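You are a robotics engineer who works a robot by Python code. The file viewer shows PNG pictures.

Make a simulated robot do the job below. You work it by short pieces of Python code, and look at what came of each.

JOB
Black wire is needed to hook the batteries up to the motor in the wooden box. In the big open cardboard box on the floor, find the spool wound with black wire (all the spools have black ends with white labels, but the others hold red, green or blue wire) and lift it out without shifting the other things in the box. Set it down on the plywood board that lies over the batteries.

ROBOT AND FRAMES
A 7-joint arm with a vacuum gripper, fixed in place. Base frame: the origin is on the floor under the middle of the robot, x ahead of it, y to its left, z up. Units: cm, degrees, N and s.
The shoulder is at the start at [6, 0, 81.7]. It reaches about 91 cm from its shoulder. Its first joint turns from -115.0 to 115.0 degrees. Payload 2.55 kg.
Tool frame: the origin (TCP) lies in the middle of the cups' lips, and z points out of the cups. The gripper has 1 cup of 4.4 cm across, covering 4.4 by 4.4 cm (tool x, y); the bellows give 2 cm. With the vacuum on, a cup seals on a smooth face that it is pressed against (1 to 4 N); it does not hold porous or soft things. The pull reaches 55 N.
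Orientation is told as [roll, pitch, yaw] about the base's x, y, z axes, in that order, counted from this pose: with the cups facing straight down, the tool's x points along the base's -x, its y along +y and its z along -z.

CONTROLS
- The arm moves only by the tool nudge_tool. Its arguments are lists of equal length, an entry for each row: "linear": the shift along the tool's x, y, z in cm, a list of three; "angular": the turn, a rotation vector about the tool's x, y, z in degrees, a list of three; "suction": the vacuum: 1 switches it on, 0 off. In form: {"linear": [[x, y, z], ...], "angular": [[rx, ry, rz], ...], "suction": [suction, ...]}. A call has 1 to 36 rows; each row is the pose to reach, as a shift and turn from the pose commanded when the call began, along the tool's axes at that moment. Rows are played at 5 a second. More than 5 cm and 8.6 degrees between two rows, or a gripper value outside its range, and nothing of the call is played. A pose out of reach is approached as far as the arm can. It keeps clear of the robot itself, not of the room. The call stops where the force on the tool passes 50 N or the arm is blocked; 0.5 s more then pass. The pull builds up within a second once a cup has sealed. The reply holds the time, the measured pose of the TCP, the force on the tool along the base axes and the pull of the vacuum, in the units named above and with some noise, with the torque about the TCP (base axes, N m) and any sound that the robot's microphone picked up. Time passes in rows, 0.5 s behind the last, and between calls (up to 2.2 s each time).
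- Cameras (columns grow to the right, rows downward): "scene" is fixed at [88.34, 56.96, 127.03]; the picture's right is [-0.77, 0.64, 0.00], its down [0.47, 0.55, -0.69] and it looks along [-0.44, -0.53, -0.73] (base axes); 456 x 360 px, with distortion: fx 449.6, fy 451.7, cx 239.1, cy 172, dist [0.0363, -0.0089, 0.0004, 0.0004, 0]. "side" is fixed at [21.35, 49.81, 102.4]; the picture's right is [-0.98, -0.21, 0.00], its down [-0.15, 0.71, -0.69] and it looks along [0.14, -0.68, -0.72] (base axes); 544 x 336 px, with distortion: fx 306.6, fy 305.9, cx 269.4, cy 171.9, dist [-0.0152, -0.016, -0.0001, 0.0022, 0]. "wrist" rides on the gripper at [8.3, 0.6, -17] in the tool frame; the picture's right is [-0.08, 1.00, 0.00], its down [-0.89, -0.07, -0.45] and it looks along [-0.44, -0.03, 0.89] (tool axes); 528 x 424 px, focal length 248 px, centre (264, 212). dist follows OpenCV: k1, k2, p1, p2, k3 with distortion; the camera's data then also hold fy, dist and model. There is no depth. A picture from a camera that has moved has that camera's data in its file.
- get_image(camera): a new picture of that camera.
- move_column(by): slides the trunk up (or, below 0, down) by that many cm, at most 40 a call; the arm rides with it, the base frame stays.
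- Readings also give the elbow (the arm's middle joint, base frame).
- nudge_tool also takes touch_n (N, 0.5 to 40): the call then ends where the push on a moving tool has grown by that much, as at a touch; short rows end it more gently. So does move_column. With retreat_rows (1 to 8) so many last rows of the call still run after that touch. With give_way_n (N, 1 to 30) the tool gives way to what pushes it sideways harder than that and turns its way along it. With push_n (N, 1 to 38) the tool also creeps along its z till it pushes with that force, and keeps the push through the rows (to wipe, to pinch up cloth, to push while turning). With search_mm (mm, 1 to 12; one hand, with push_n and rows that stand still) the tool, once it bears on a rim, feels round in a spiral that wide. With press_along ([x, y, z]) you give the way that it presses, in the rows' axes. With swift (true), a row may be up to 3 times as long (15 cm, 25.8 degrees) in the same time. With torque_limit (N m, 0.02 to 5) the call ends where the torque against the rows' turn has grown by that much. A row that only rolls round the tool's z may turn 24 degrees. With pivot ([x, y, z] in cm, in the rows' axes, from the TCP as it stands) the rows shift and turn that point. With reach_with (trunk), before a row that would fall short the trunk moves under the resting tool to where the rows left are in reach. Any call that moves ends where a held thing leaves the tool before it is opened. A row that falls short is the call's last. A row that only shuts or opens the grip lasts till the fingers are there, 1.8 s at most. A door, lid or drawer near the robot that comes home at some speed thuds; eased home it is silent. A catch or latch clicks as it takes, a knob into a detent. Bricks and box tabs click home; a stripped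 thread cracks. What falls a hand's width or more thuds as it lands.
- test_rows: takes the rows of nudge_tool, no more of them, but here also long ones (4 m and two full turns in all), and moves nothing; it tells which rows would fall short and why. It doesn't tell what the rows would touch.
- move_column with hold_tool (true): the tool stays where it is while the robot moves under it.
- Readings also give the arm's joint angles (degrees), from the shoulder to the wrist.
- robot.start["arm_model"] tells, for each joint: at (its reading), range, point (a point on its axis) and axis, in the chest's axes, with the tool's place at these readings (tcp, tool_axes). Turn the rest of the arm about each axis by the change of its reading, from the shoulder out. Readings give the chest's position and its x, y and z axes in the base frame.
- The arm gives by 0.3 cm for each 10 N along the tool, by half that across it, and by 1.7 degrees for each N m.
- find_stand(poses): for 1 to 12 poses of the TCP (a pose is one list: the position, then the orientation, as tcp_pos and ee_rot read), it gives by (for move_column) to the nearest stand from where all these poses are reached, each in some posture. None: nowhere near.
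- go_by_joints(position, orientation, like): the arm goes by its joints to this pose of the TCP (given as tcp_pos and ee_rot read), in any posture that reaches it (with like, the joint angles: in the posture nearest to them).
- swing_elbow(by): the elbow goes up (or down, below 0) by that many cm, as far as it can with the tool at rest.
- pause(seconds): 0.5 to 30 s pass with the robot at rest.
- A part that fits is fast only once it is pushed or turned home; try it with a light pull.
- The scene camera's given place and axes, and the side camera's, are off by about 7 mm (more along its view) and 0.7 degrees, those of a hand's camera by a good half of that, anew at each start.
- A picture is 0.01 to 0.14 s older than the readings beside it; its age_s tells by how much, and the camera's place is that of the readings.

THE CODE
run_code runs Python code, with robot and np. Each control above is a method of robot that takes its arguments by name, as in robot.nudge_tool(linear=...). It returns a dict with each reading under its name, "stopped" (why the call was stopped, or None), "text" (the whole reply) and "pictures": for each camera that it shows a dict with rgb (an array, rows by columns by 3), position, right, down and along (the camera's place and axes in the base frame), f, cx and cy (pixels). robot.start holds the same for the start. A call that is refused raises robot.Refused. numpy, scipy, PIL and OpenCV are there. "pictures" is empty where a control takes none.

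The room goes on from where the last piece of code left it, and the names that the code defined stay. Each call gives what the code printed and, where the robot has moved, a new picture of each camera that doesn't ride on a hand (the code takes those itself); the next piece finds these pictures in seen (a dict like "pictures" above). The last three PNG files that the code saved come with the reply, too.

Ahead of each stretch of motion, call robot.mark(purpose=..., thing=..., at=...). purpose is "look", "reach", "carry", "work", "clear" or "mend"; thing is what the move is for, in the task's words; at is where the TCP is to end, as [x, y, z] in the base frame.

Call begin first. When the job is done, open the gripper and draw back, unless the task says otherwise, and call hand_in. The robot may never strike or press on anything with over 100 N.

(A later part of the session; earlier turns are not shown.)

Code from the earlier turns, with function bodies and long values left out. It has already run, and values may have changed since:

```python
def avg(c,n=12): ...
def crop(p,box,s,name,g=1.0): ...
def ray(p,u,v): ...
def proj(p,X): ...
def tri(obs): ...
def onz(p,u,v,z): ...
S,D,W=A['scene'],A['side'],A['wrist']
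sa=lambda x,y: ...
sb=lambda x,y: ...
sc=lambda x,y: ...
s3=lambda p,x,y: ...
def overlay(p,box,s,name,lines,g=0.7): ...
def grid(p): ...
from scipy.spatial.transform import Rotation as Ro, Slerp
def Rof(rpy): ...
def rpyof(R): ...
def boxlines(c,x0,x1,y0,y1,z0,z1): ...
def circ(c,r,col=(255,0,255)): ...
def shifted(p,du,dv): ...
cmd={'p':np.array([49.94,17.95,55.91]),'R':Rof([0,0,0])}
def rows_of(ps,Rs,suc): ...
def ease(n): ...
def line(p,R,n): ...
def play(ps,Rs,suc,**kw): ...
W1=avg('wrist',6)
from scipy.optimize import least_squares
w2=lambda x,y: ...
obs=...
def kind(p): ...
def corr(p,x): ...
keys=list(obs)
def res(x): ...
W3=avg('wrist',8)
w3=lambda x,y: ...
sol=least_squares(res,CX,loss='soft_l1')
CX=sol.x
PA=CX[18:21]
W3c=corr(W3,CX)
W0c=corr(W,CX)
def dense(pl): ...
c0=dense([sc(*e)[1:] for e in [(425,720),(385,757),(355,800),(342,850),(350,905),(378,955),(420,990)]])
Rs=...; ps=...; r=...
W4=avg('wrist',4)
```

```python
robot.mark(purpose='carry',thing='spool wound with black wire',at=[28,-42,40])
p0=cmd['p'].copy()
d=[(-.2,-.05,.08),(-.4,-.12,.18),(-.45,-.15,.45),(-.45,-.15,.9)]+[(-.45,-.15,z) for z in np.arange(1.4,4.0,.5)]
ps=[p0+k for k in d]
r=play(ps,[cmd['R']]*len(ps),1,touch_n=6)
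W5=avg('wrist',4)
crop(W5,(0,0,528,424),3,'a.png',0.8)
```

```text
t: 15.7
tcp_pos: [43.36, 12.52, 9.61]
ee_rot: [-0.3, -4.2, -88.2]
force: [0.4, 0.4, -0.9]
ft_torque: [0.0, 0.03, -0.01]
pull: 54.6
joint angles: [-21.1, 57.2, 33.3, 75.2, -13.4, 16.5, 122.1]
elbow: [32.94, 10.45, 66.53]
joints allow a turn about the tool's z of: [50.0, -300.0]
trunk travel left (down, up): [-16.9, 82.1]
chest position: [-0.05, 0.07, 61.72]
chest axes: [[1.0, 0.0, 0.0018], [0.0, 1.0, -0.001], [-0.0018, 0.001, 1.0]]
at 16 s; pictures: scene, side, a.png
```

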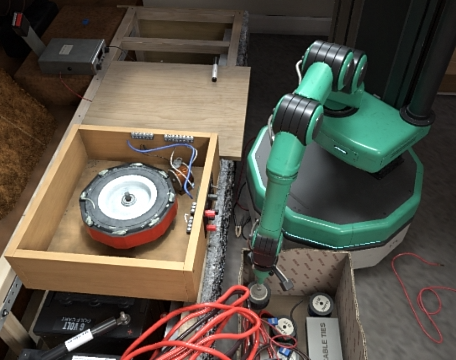

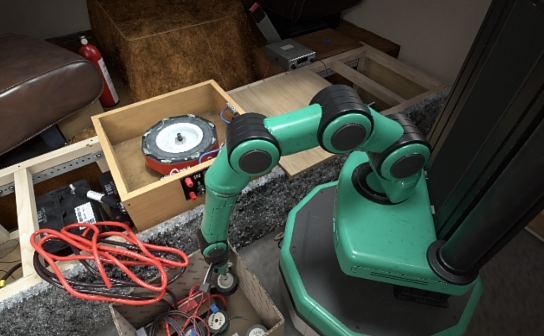

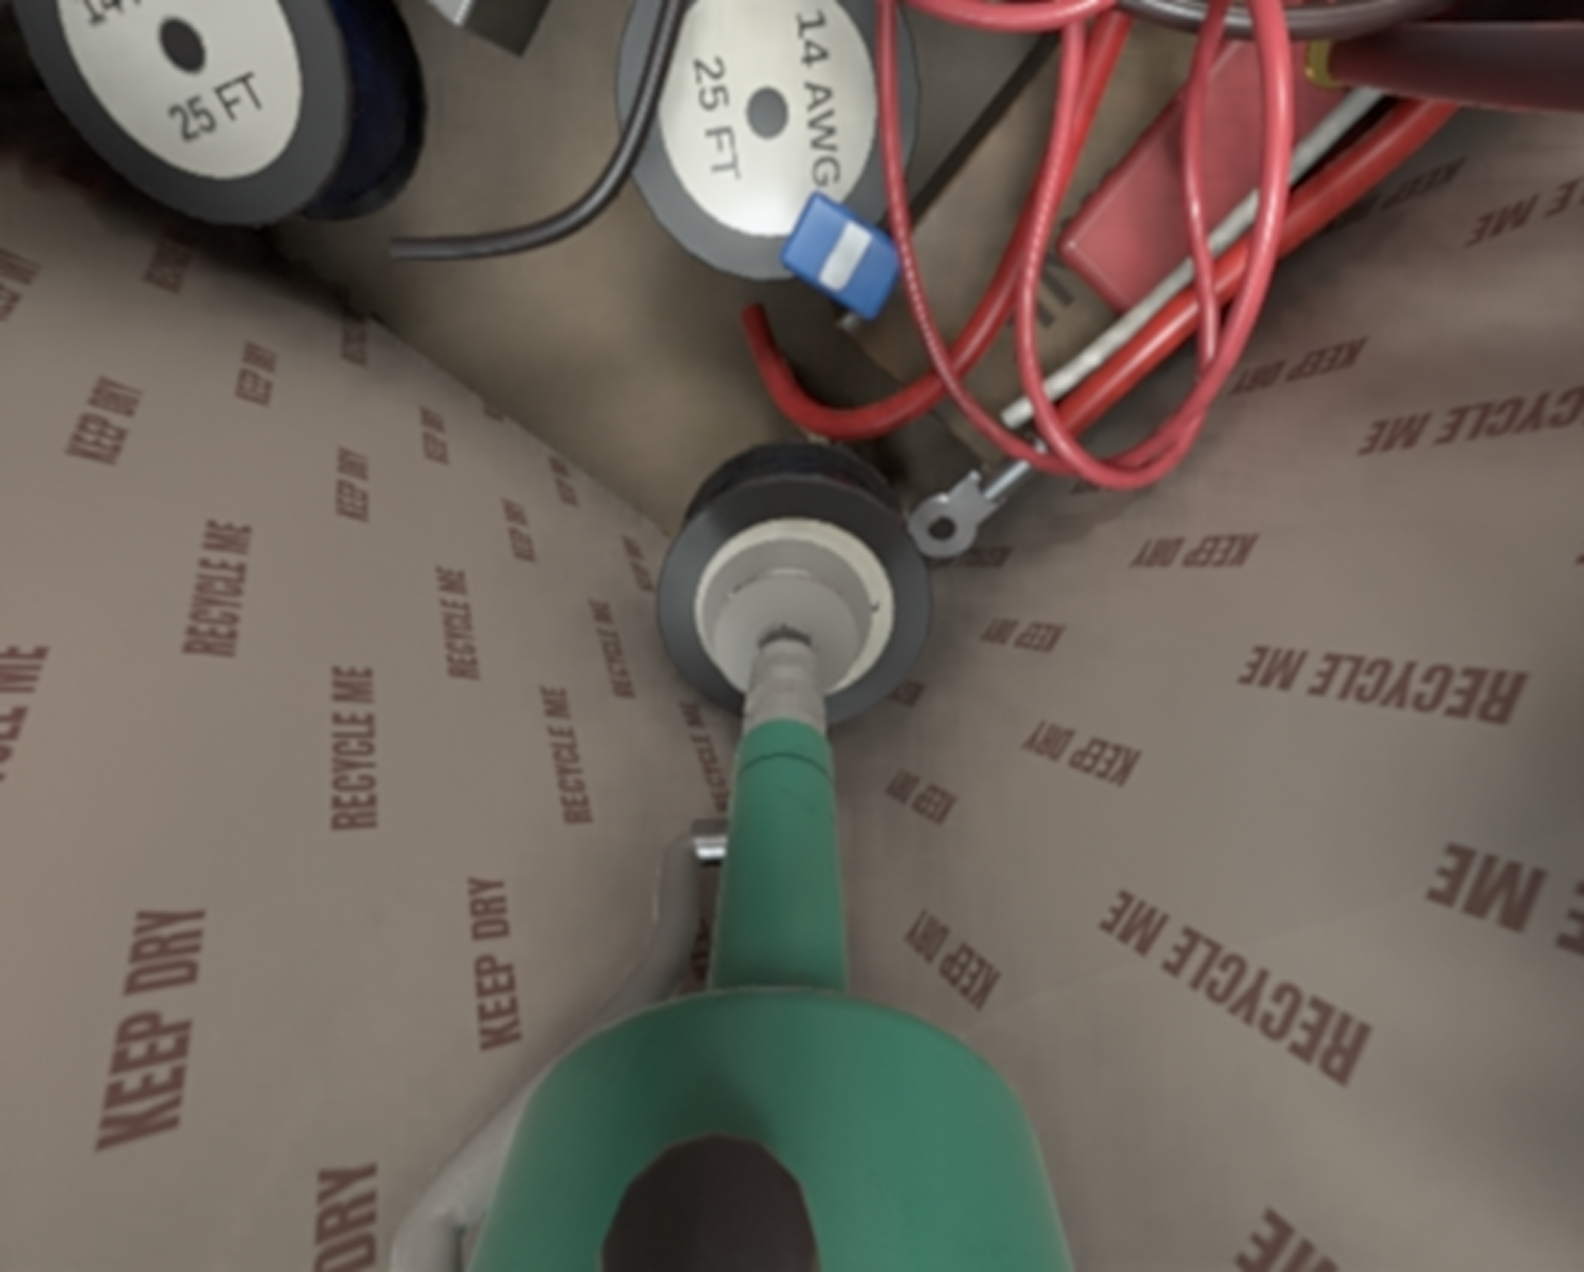

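```python
p0=cmd['p'].copy()
zs=[.6,1.2,1.9,2.7,3.6,4.8,6.4,8.5,11,14,17,20,22.8,25.2,27,28]
ps=[]
for z in zs:
    k=np.clip(z/14,0,1);k=3*k*k-2*k**3
    ps.append(p0+[-1.5*k,2.8*k,z])
r=play(ps,[cmd['R']]*len(ps),1)
W6=avg('wrist',8);T6=r
crop(W6,(0,0,528,424),3,'a.png',0.8)
if r['stopped'] is None and r['pull']>40 and np.linalg.norm(r['force'])<4:
    r=robot.move_column(by=20);print(r['text']);cmd['p']=cmd['p']+[0,0,20]
    W7=avg('wrist',8);S7=avg('scene',8);D7=avg('side',8);T7=r
    for p,n in((S7,'b.png'),(D7,'c.png')):
        u,v=proj(corr(p,CX),np.array(r['tcp_pos'])-[0,0,2])[0].astype(int);crop(p,(u-35,v-35,u+35,v+35),12,n,0.6)
```

```text
t: 19.4
tcp_pos: [41.85, 15.06, 37.35]
ee_rot: [-0.3, -4.2, -88.2]
force: [-0.5, 0.8, -2.2]
ft_torque: [0.02, 0.02, -0.03]
pull: 54.6
joint angles: [-25.4, 15.0, 24.8, 100.4, -5.4, 42.0, 117.5]
elbow: [20.99, 6.95, 86.59]
joints allow a turn about the tool's z of: [50.0, -290.0]
trunk travel left (down, up): [-16.9, 82.1]
chest position: [-0.07, 0.06, 61.72]
chest axes: [[1.0, 0.0, 0.0022], [0.0, 1.0, -0.0008], [-0.0022, 0.0008, 1.0]]
t: 22.3
tcp_pos: [41.83, 15.11, 57.47]
ee_rot: [-0.3, -4.2, -88.2]
force: [-0.6, -0.1, -2.3]
ft_torque: [0.02, -0.03, 0.04]
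pull: 54.3
joint angles: [-25.3, 15.6, 23.9, 100.9, -5.5, 41.7, 117.5]
elbow: [21.36, 7.16, 106.64]
trunk travel left (down, up): [-36.9, 62.1]
chest position: [-0.21, -0.04, 81.55]
chest axes: [[1.0, 0.0, 0.0022], [0.0, 1.0, -0.0009], [-0.0022, 0.0009, 1.0]]
at 22 s; pictures: scene, side, a.png, b.png, c.png
```

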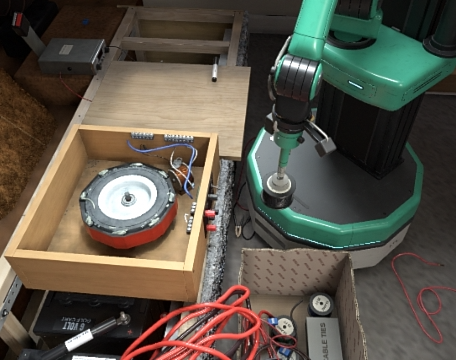

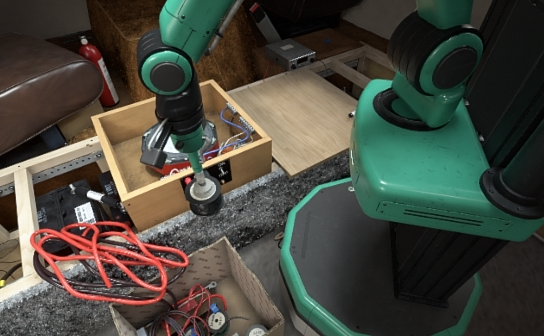

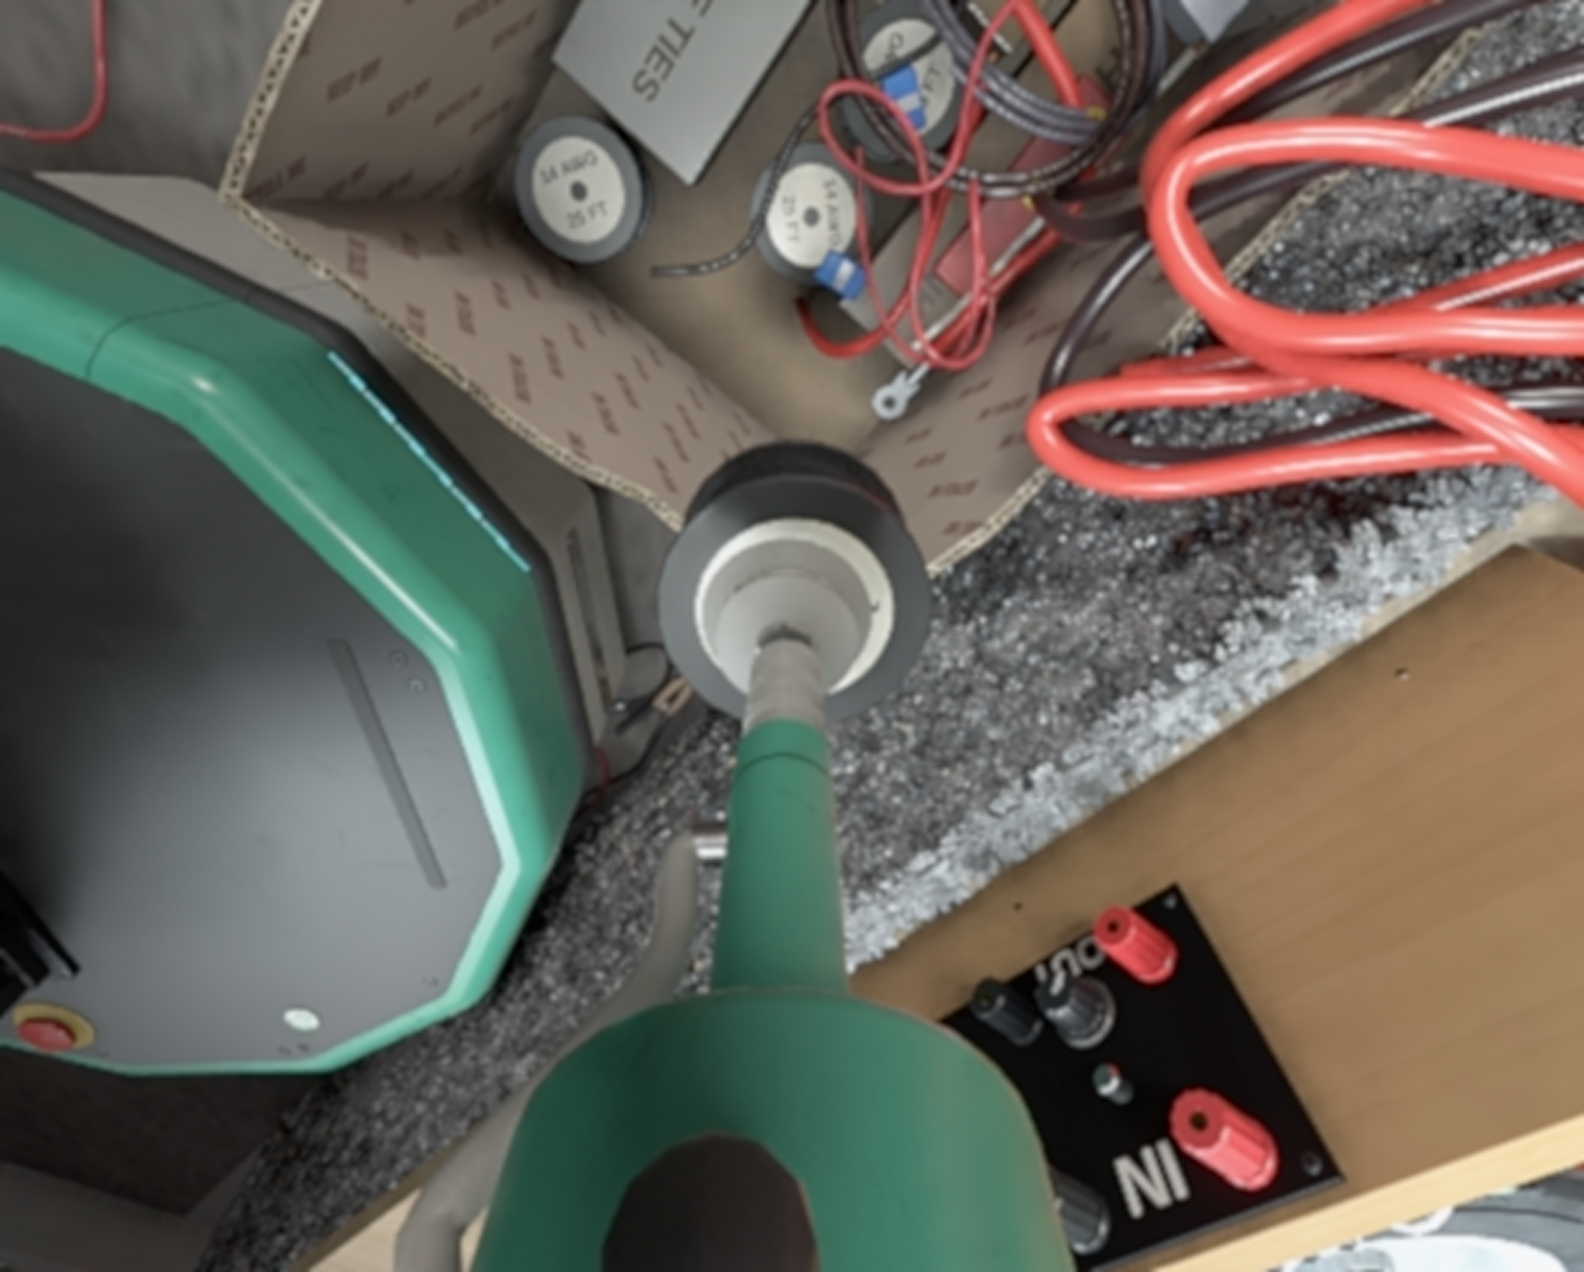

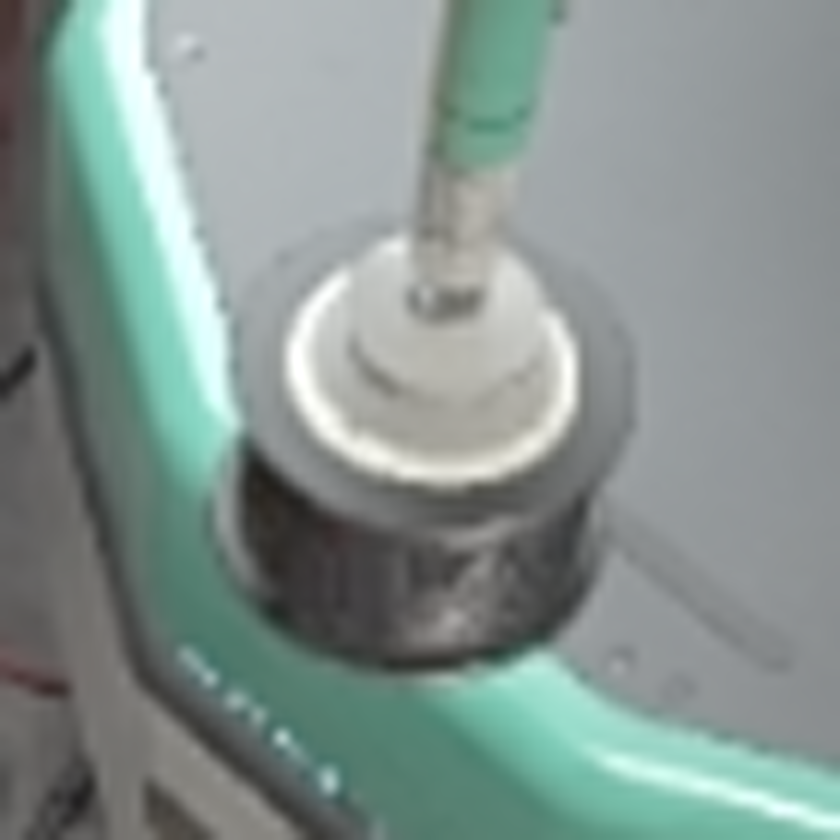

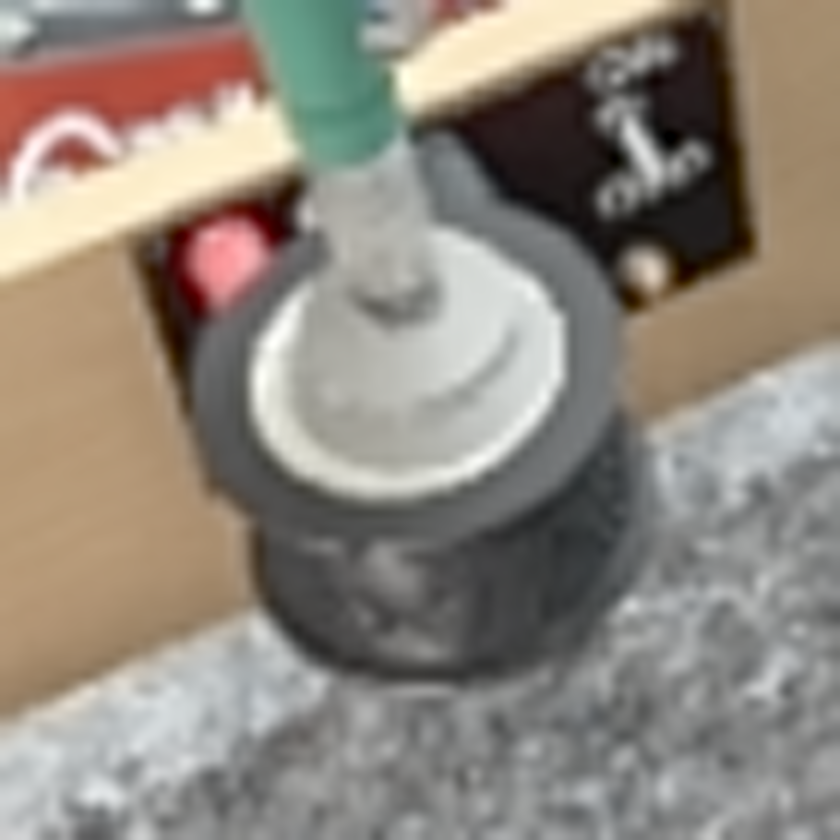

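```python
pt=np.array(T7['tcp_pos']);Rt=Rof(T7['ee_rot'])
def circ3(c,n,r,col):
    n=n/np.linalg.norm(n);a=np.cross(n,[1,0,0]);a/=np.linalg.norm(a);b=np.cross(n,a);t=np.linspace(0,2*np.pi,60)[:,None]
    return (c+r*(np.cos(t)*a+np.sin(t)*b),col,'')
c=pt+[0.2,0.1,-0.2];L=[]
for n,col in((np.array([0,0,-1.]),(255,255,0)),(Rt[:,2],(255,0,255))):
    L+=[circ3(c,n,3.5,col),circ3(c+4.8*n,n,3.5,col)]
for p,n,h in((S7,'a.png',28),(D7,'b.png',28),(W7,'c.png',65)):
    q=corr(p,CX);u,v=proj(q,pt-[0,0,2])[0].astype(int);overlay(q,(u-h,v-h,u+h,v+h),450//h,n,L,0.55)
cc=lambda o:(corr(o[0],CX),)+o[1:]
print('ply far',tri([cc(s3(S,338,183)),cc(s3(D,915,203))]))
print('ply near',tri([cc(s3(D,873,527)),cc(s3(W1,572,887))]))
print('shaft',tri([cc(s3(S,381,581)),cc(s3(W,160,800)),cc(s3(W1,1175,1022))]))
# carry path
def carry(Rend,n=26):
    a0=np.arctan2(cmd['p'][1],cmd['p'][0]-6);r0=np.hypot(cmd['p'][1],cmd['p'][0]-6)
    tgt=np.array([28,-44,42.]);a1=np.arctan2(tgt[1],tgt[0]-6);r1=np.hypot(tgt[1],tgt[0]-6)
    p0=cmd['p'];B=np.array([p0,[42,-8,p0[2]+.5],[34,-32,p0[2]+.5],[28,-44,56],tgt])
    from math import comb
    t=np.linspace(0,1,400)[:,None];C=sum(comb(4,i)*t**i*(1-t)**(4-i)*B[i] for i in range(5))
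    s=np.r_[0,np.cumsum(np.linalg.norm(np.diff(C,axis=0),axis=1))];s/=s[-1]
    k=np.arange(1,n+1)/n;k=0.2*k+0.8*(3*k*k-2*k**3)
    ps=np.stack([np.interp(k,s,C[:,i]) for i in range(3)],1)
    return list(ps),list(Slerp([0,1],Ro.from_matrix([cmd['R'],Rend]))(np.clip(k,0,1)).as_matrix())
cmd['p']=pt.copy()
ps,Rs=carry(Rof([0,0,-88.2]));print(np.round(ps,1))
print(robot.test_rows(**rows_of(ps,Rs,1))['text'])
```

```text
ply far (array([ 32.59, -79.89,  35.25]), [[-0.0, 0.2], [0.1, -0.1]])
ply near (array([ 28.03, -13.46,  34.18]), [[0.0, 0.0], [-0.0, -0.0]])
shaft (array([ 63.4 , -14.92,  43.47]), [[-0.1, -0.1], [0.1, -0.2], [0.1, -0.0]])
[[ 41.8  14.3  57.5]
 [ 41.8  13.1  57.5]
 [ 41.8  11.5  57.5]
 [ 41.7   9.5  57.6]
 [ 41.6   7.1  57.6]
 [ 41.3   4.5  57.6]
 [ 41.    1.6  57.7]
 [ 40.6  -1.5  57.7]
 [ 40.1  -4.8  57.7]
 [ 39.4  -8.2  57.6]
 [ 38.7 -11.7  57.6]
 [ 37.9 -15.3  57.4]
 [ 37.  -18.8  57.3]
 [ 36.  -22.4  57. ]
 [ 34.9 -25.9  56.6]
 [ 33.8 -29.3  56. ]
 [ 32.7 -32.5  55.3]
 [ 31.6 -35.4  54.3]
 [ 30.6 -38.1  53.1]
 [ 29.6 -40.3  51.4]
 [ 28.9 -42.   49.5]
 [ 28.4 -43.1  47.5]
 [ 28.2 -43.6  45.6]
 [ 28.  -43.9  44. ]
 [ 28.  -44.   42.8]
 [ 28.  -44.   42. ]]
every row is in reach
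at 22 s; pictures: scene, side, a.png, b.png, c.png
```

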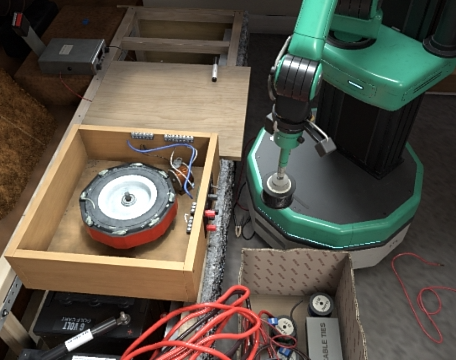

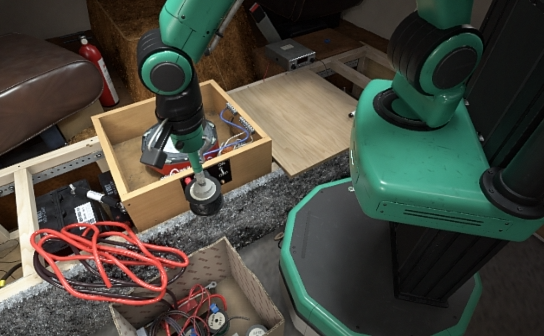

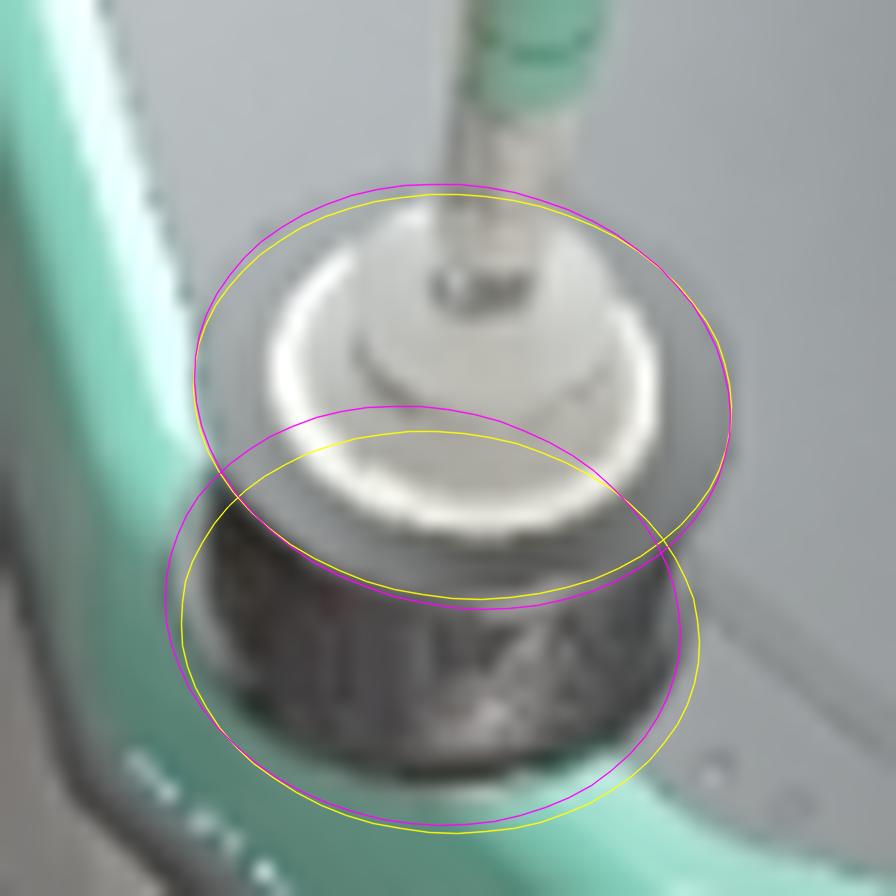

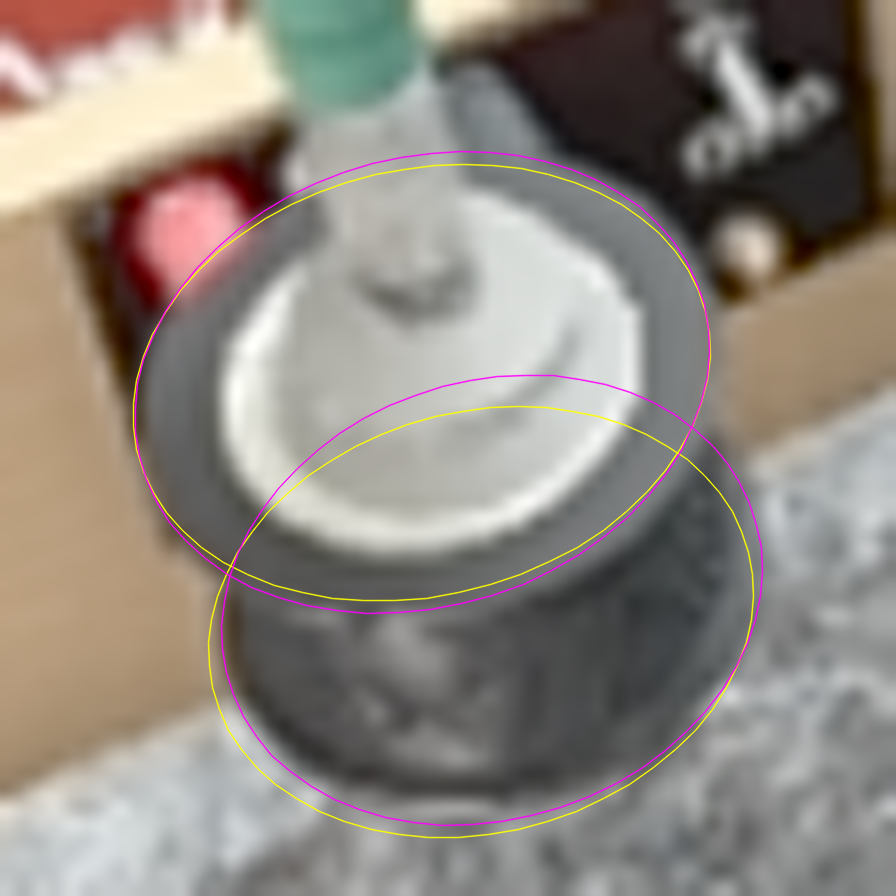

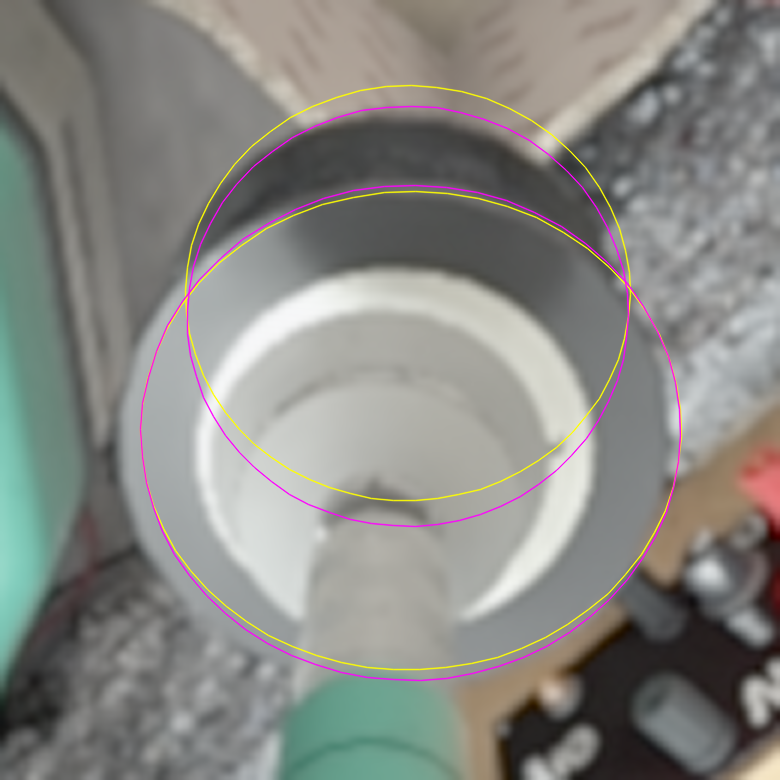

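```python
robot.mark(purpose='carry',thing='spool wound with black wire',at=[28,-44,39.6])
r=play(ps,Rs,1)
if r['stopped'] is None and r['pull']>40:
    ps,Rs=line([28,-44,38.2],None,12)
    r=play(ps,Rs,1,touch_n=3)
W8=avg('wrist',4);S8=avg('scene',6);D8=avg('side',6)
crop(W8,(0,0,528,424),2,'a.png',0.9)
for p,n in((S8,'b.png'),(D8,'c.png')):
    u,v=proj(corr(p,CX),np.array(r['tcp_pos'])-[0,0,2])[0].astype(int);crop(p,(u-35,v-35,u+35,v+35),10,n,0.8)
```

```text
t: 28.0
tcp_pos: [28.24, -43.96, 41.72]
ee_rot: [0.2, -0.2, -88.0]
force: [-0.3, 0.2, -2.1]
ft_torque: [-0.02, -0.03, 0.0]
pull: 55.4
joint angles: [63.2, 50.5, 22.7, 71.7, 0.2, 34.9, 24.7]
elbow: [18.65, -24.88, 92.44]
joints allow a turn about the tool's z of: [140.0, -190.0]
trunk travel left (down, up): [-36.9, 62.1]
chest position: [-0.15, 0.27, 81.77]
chest axes: [[1.0, 0.0, 0.0016], [0.0, 1.0, -0.0022], [-0.0016, 0.0022, 1.0]]
t: 30.7
tcp_pos: [28.17, -43.97, 38.72]
ee_rot: [0.3, -0.2, -88.0]
force: [0.3, -0.6, -1.5]
ft_torque: [0.01, 0.0, 0.02]
pull: 55.1
joint angles: [63.3, 55.1, 23.1, 68.8, 0.2, 32.9, 24.6]
elbow: [18.84, -26.02, 90.47]
joints allow a turn about the tool's z of: [140.0, -190.0]
trunk travel left (down, up): [-36.9, 62.1]
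chest position: [-0.16, 0.27, 81.76]
chest axes: [[1.0, 0.0, 0.0017], [0.0, 1.0, -0.0022], [-0.0017, 0.0022, 1.0]]
stopped in row 11: the force on the tool changed by as much as was asked; the commanded pose now lies on the row's line, as far along as the tool got
at 31 s; pictures: scene, side, a.png, b.png, c.png
```

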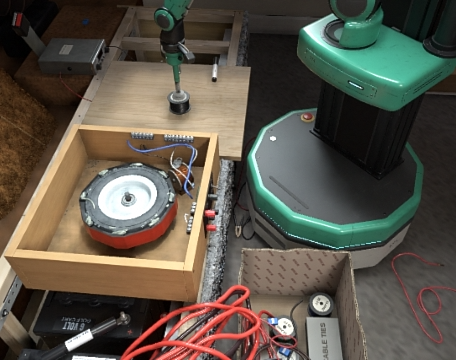

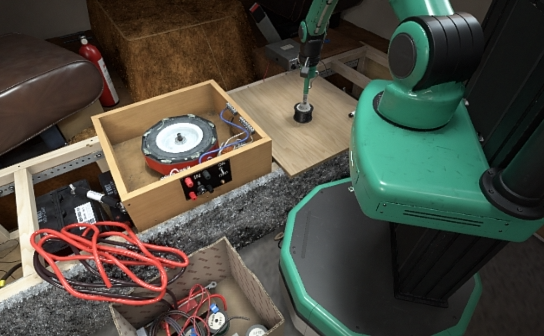

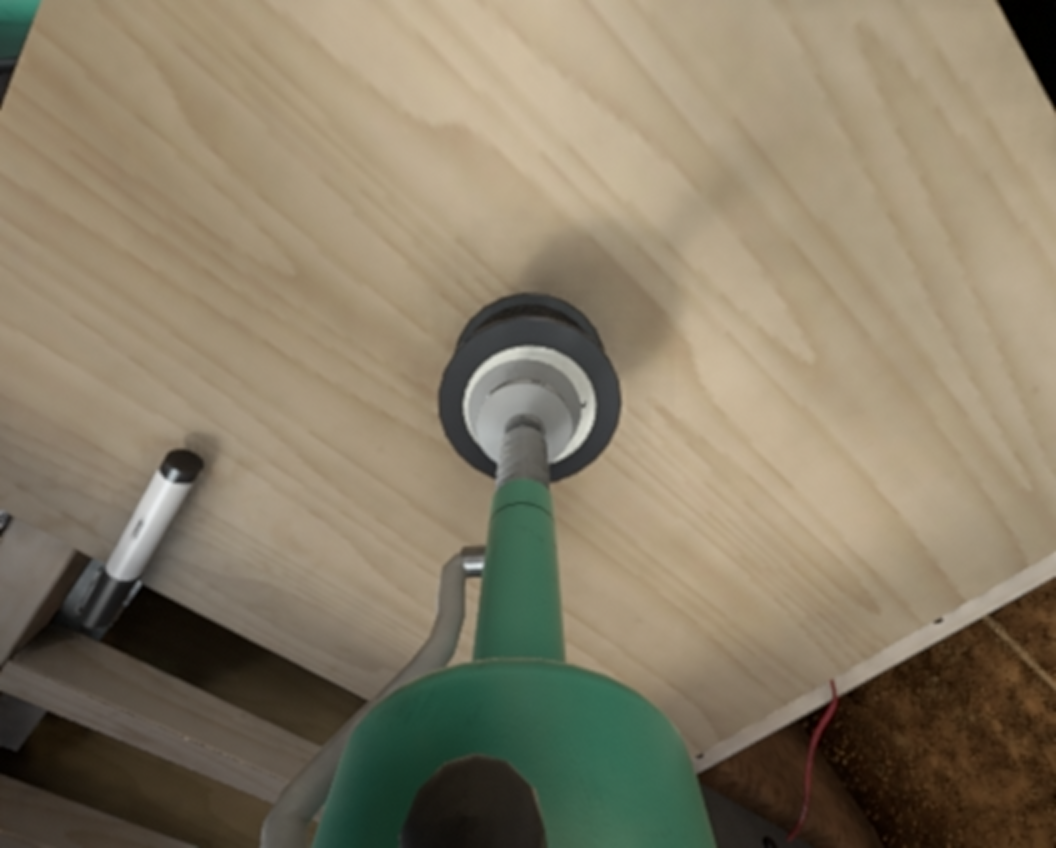

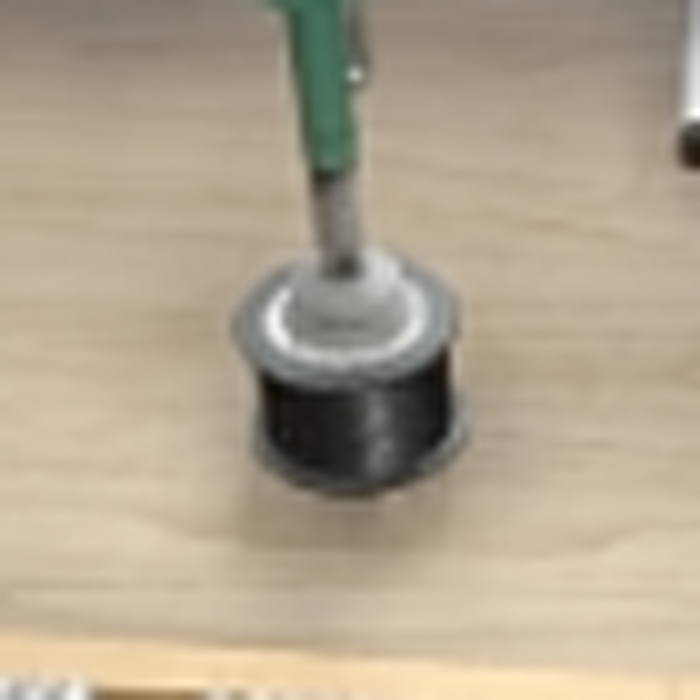

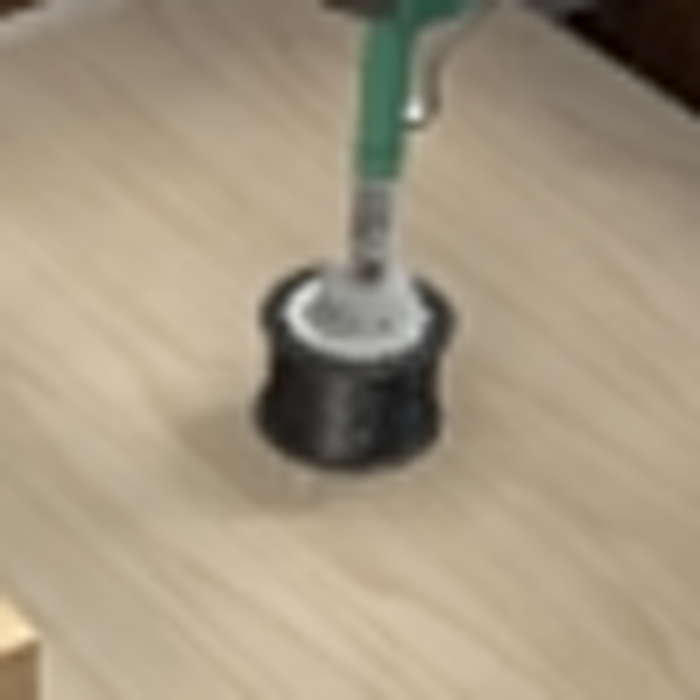

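```python
p=cmd['p']+[0,0,-0.12]
r=play([p]*3,[cmd['R']]*3,1)
if r['force'][2]>-1.0:
    robot.mark(purpose='clear',thing='spool wound with black wire',at=[28.2,-44,56])
    up,Rs=line([28.2,-44,56],None,8)
    ps=[cmd['p'].copy()]*4+[cmd['p']+[0,0,0.4]]+up
    r=play(ps,[cmd['R']]*len(ps),0)
W9=avg('wrist',4);S9=avg('scene',10);D9=avg('side',10)
crop(W9,(0,0,528,424),2,'a.png',0.9)
def pair(p,q,box,s,name):
    a=np.concatenate([x['rgb'][box[1]:box[3],box[0]:box[2]] for x in (p,q)],1)
    crop({'rgb':a},(0,0,a.shape[1],a.shape[0]),s,name,0.65)
pair(S,S9,(225,240,375,360),5,'b.png');pair(D,D9,(100,225,295,336),4,'c.png')
```

```text
t: 31.3
tcp_pos: [28.19, -43.98, 38.71]
ee_rot: [0.2, -0.2, -88.0]
force: [-1.6, -0.1, 0.5]
mean force: [-1.2, 0.12, 0.13]
ft_torque: [0.05, 0.02, 0.05]
pull: 54.7
joint angles: [63.2, 55.3, 23.0, 68.6, 0.1, 33.1, 24.7]
elbow: [19.26, -25.88, 90.4]
joints allow a turn about the tool's z of: [140.0, -190.0]
trunk travel left (down, up): [-36.9, 62.1]
chest position: [-0.16, 0.28, 81.77]
chest axes: [[1.0, 0.0, 0.0018], [0.0, 1.0, -0.0023], [-0.0018, 0.0023, 1.0]]
t: 35.2
tcp_pos: [28.22, -44.25, 55.98]
ee_rot: [0.2, 0.2, -88.0]
force: [-1.1, -0.3, 1.1]
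ft_torque: [-0.02, 0.03, 0.0]
pull: 0.0
joint angles: [63.3, 33.9, 18.5, 78.7, 0.3, 49.0, 24.5]
elbow: [16.46, -21.0, 101.38]
joints allow a turn about the tool's z of: [140.0, -190.0]
trunk travel left (down, up): [-36.9, 62.1]
chest position: [0.04, -0.02, 81.65]
chest axes: [[1.0, 0.0, -0.0002], [0.0, 1.0, 0.0007], [0.0002, -0.0007, 1.0]]
at 35 s; pictures: scene, side, a.png, b.png, c.png
```

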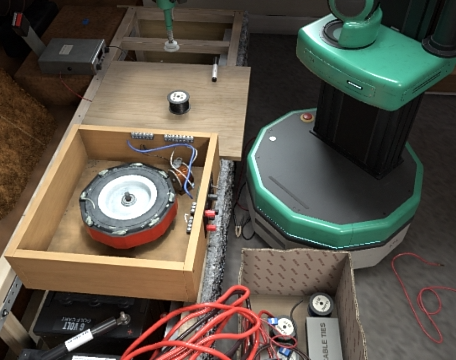

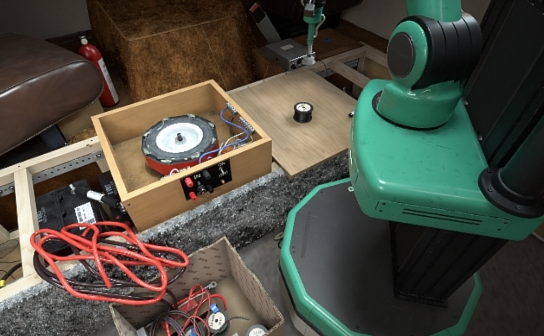

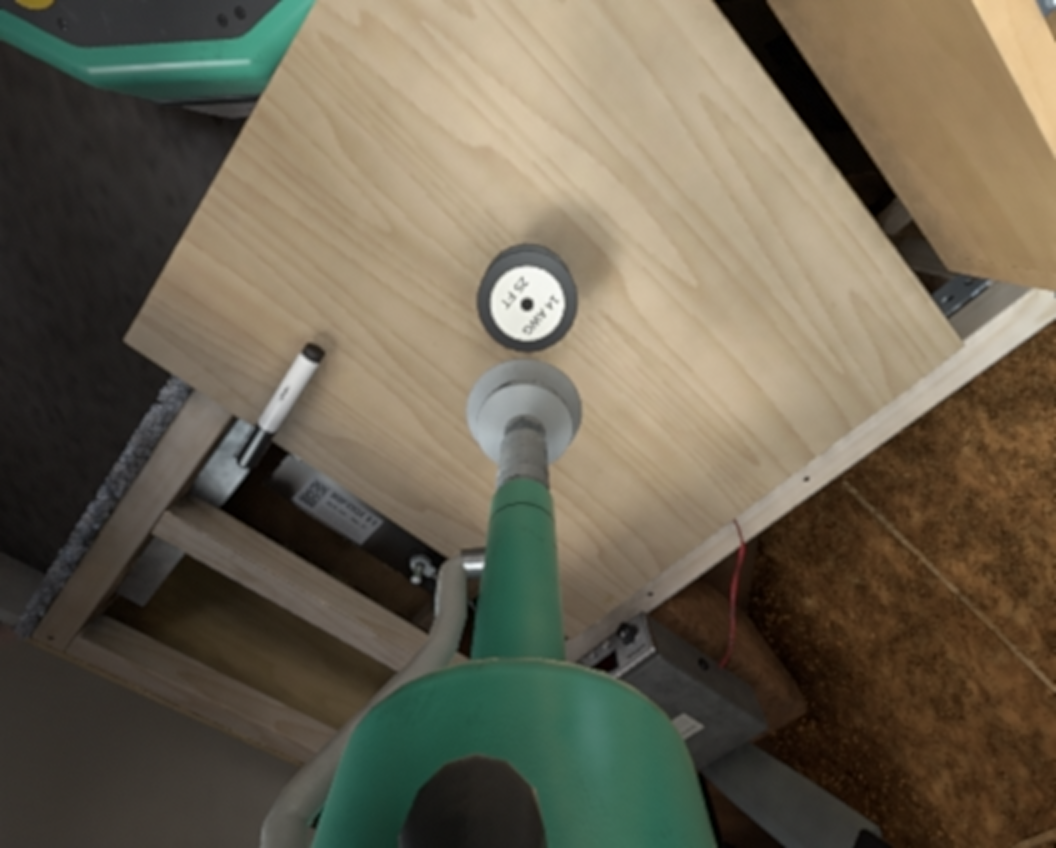

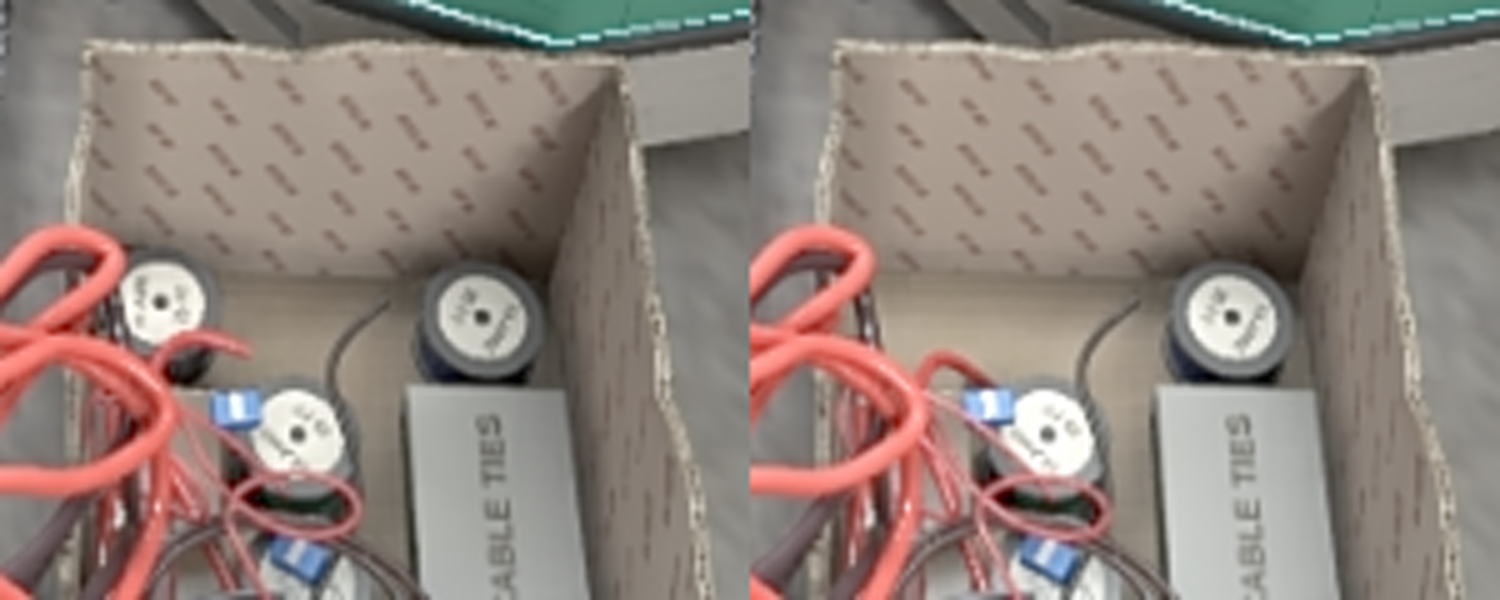

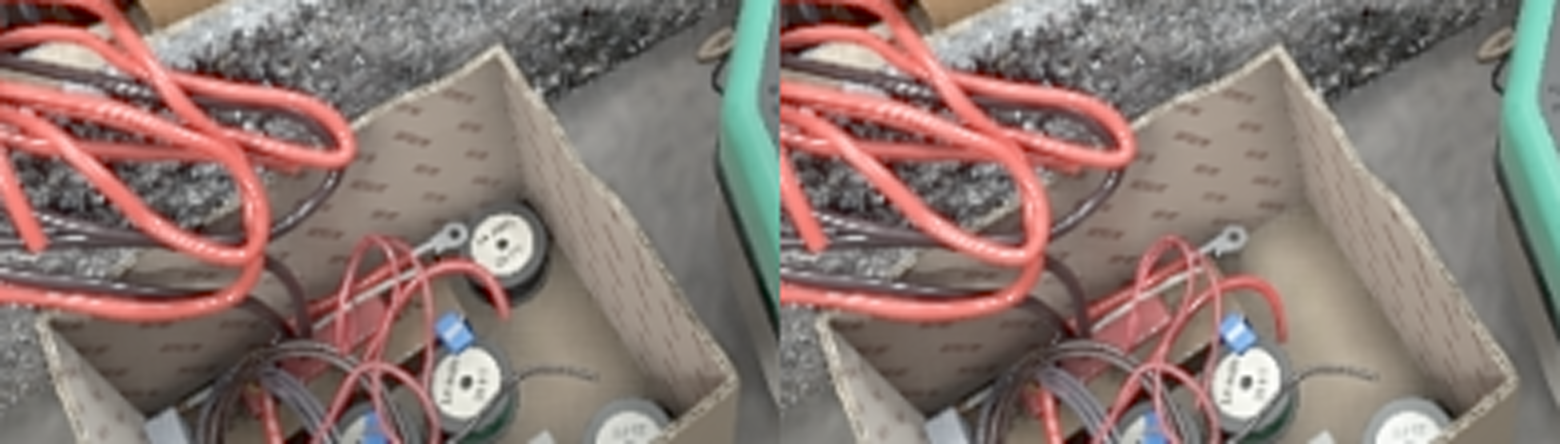

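```python
d9=lambda x,y:(D9,100+(x-780)/4-.5,225+y/4-.5)
old=dict(zip(keys,CX[18:].reshape(-1,3)))
for k,o in {'redtip':[d9(1282,338),s3(W6,800,300)],'ring':[d9(1235,236),s3(W6,889,402)],'blueconn':[d9(1238,334),s3(W6,841,274)],'B':[d9(1246,382),s3(W6,811,216)]}.items():
    X,e=tri([cc(a) for a in o]);print(k,X,e,np.linalg.norm(X-old[k]).round(1))
```

```text
redtip [42.35 18.9   1.88] [[-0.2, 0.1], [-0.2, 0.3]] 3.1
ring [47.83 13.01  5.37] [[-0.2, 0.1], [-0.2, 0.3]] 0.3
blueconn [44.81 20.66  6.22] [[-0.1, 0.1], [-0.1, 0.2]] 0.4
B [43.2  23.69  5.58] [[0.0, 0.0], [0.0, 0.0]] 0.5
at 35 s; pictures: none, as the robot has not moved
```

Request:
hand_in()

```text
Handed in.
```

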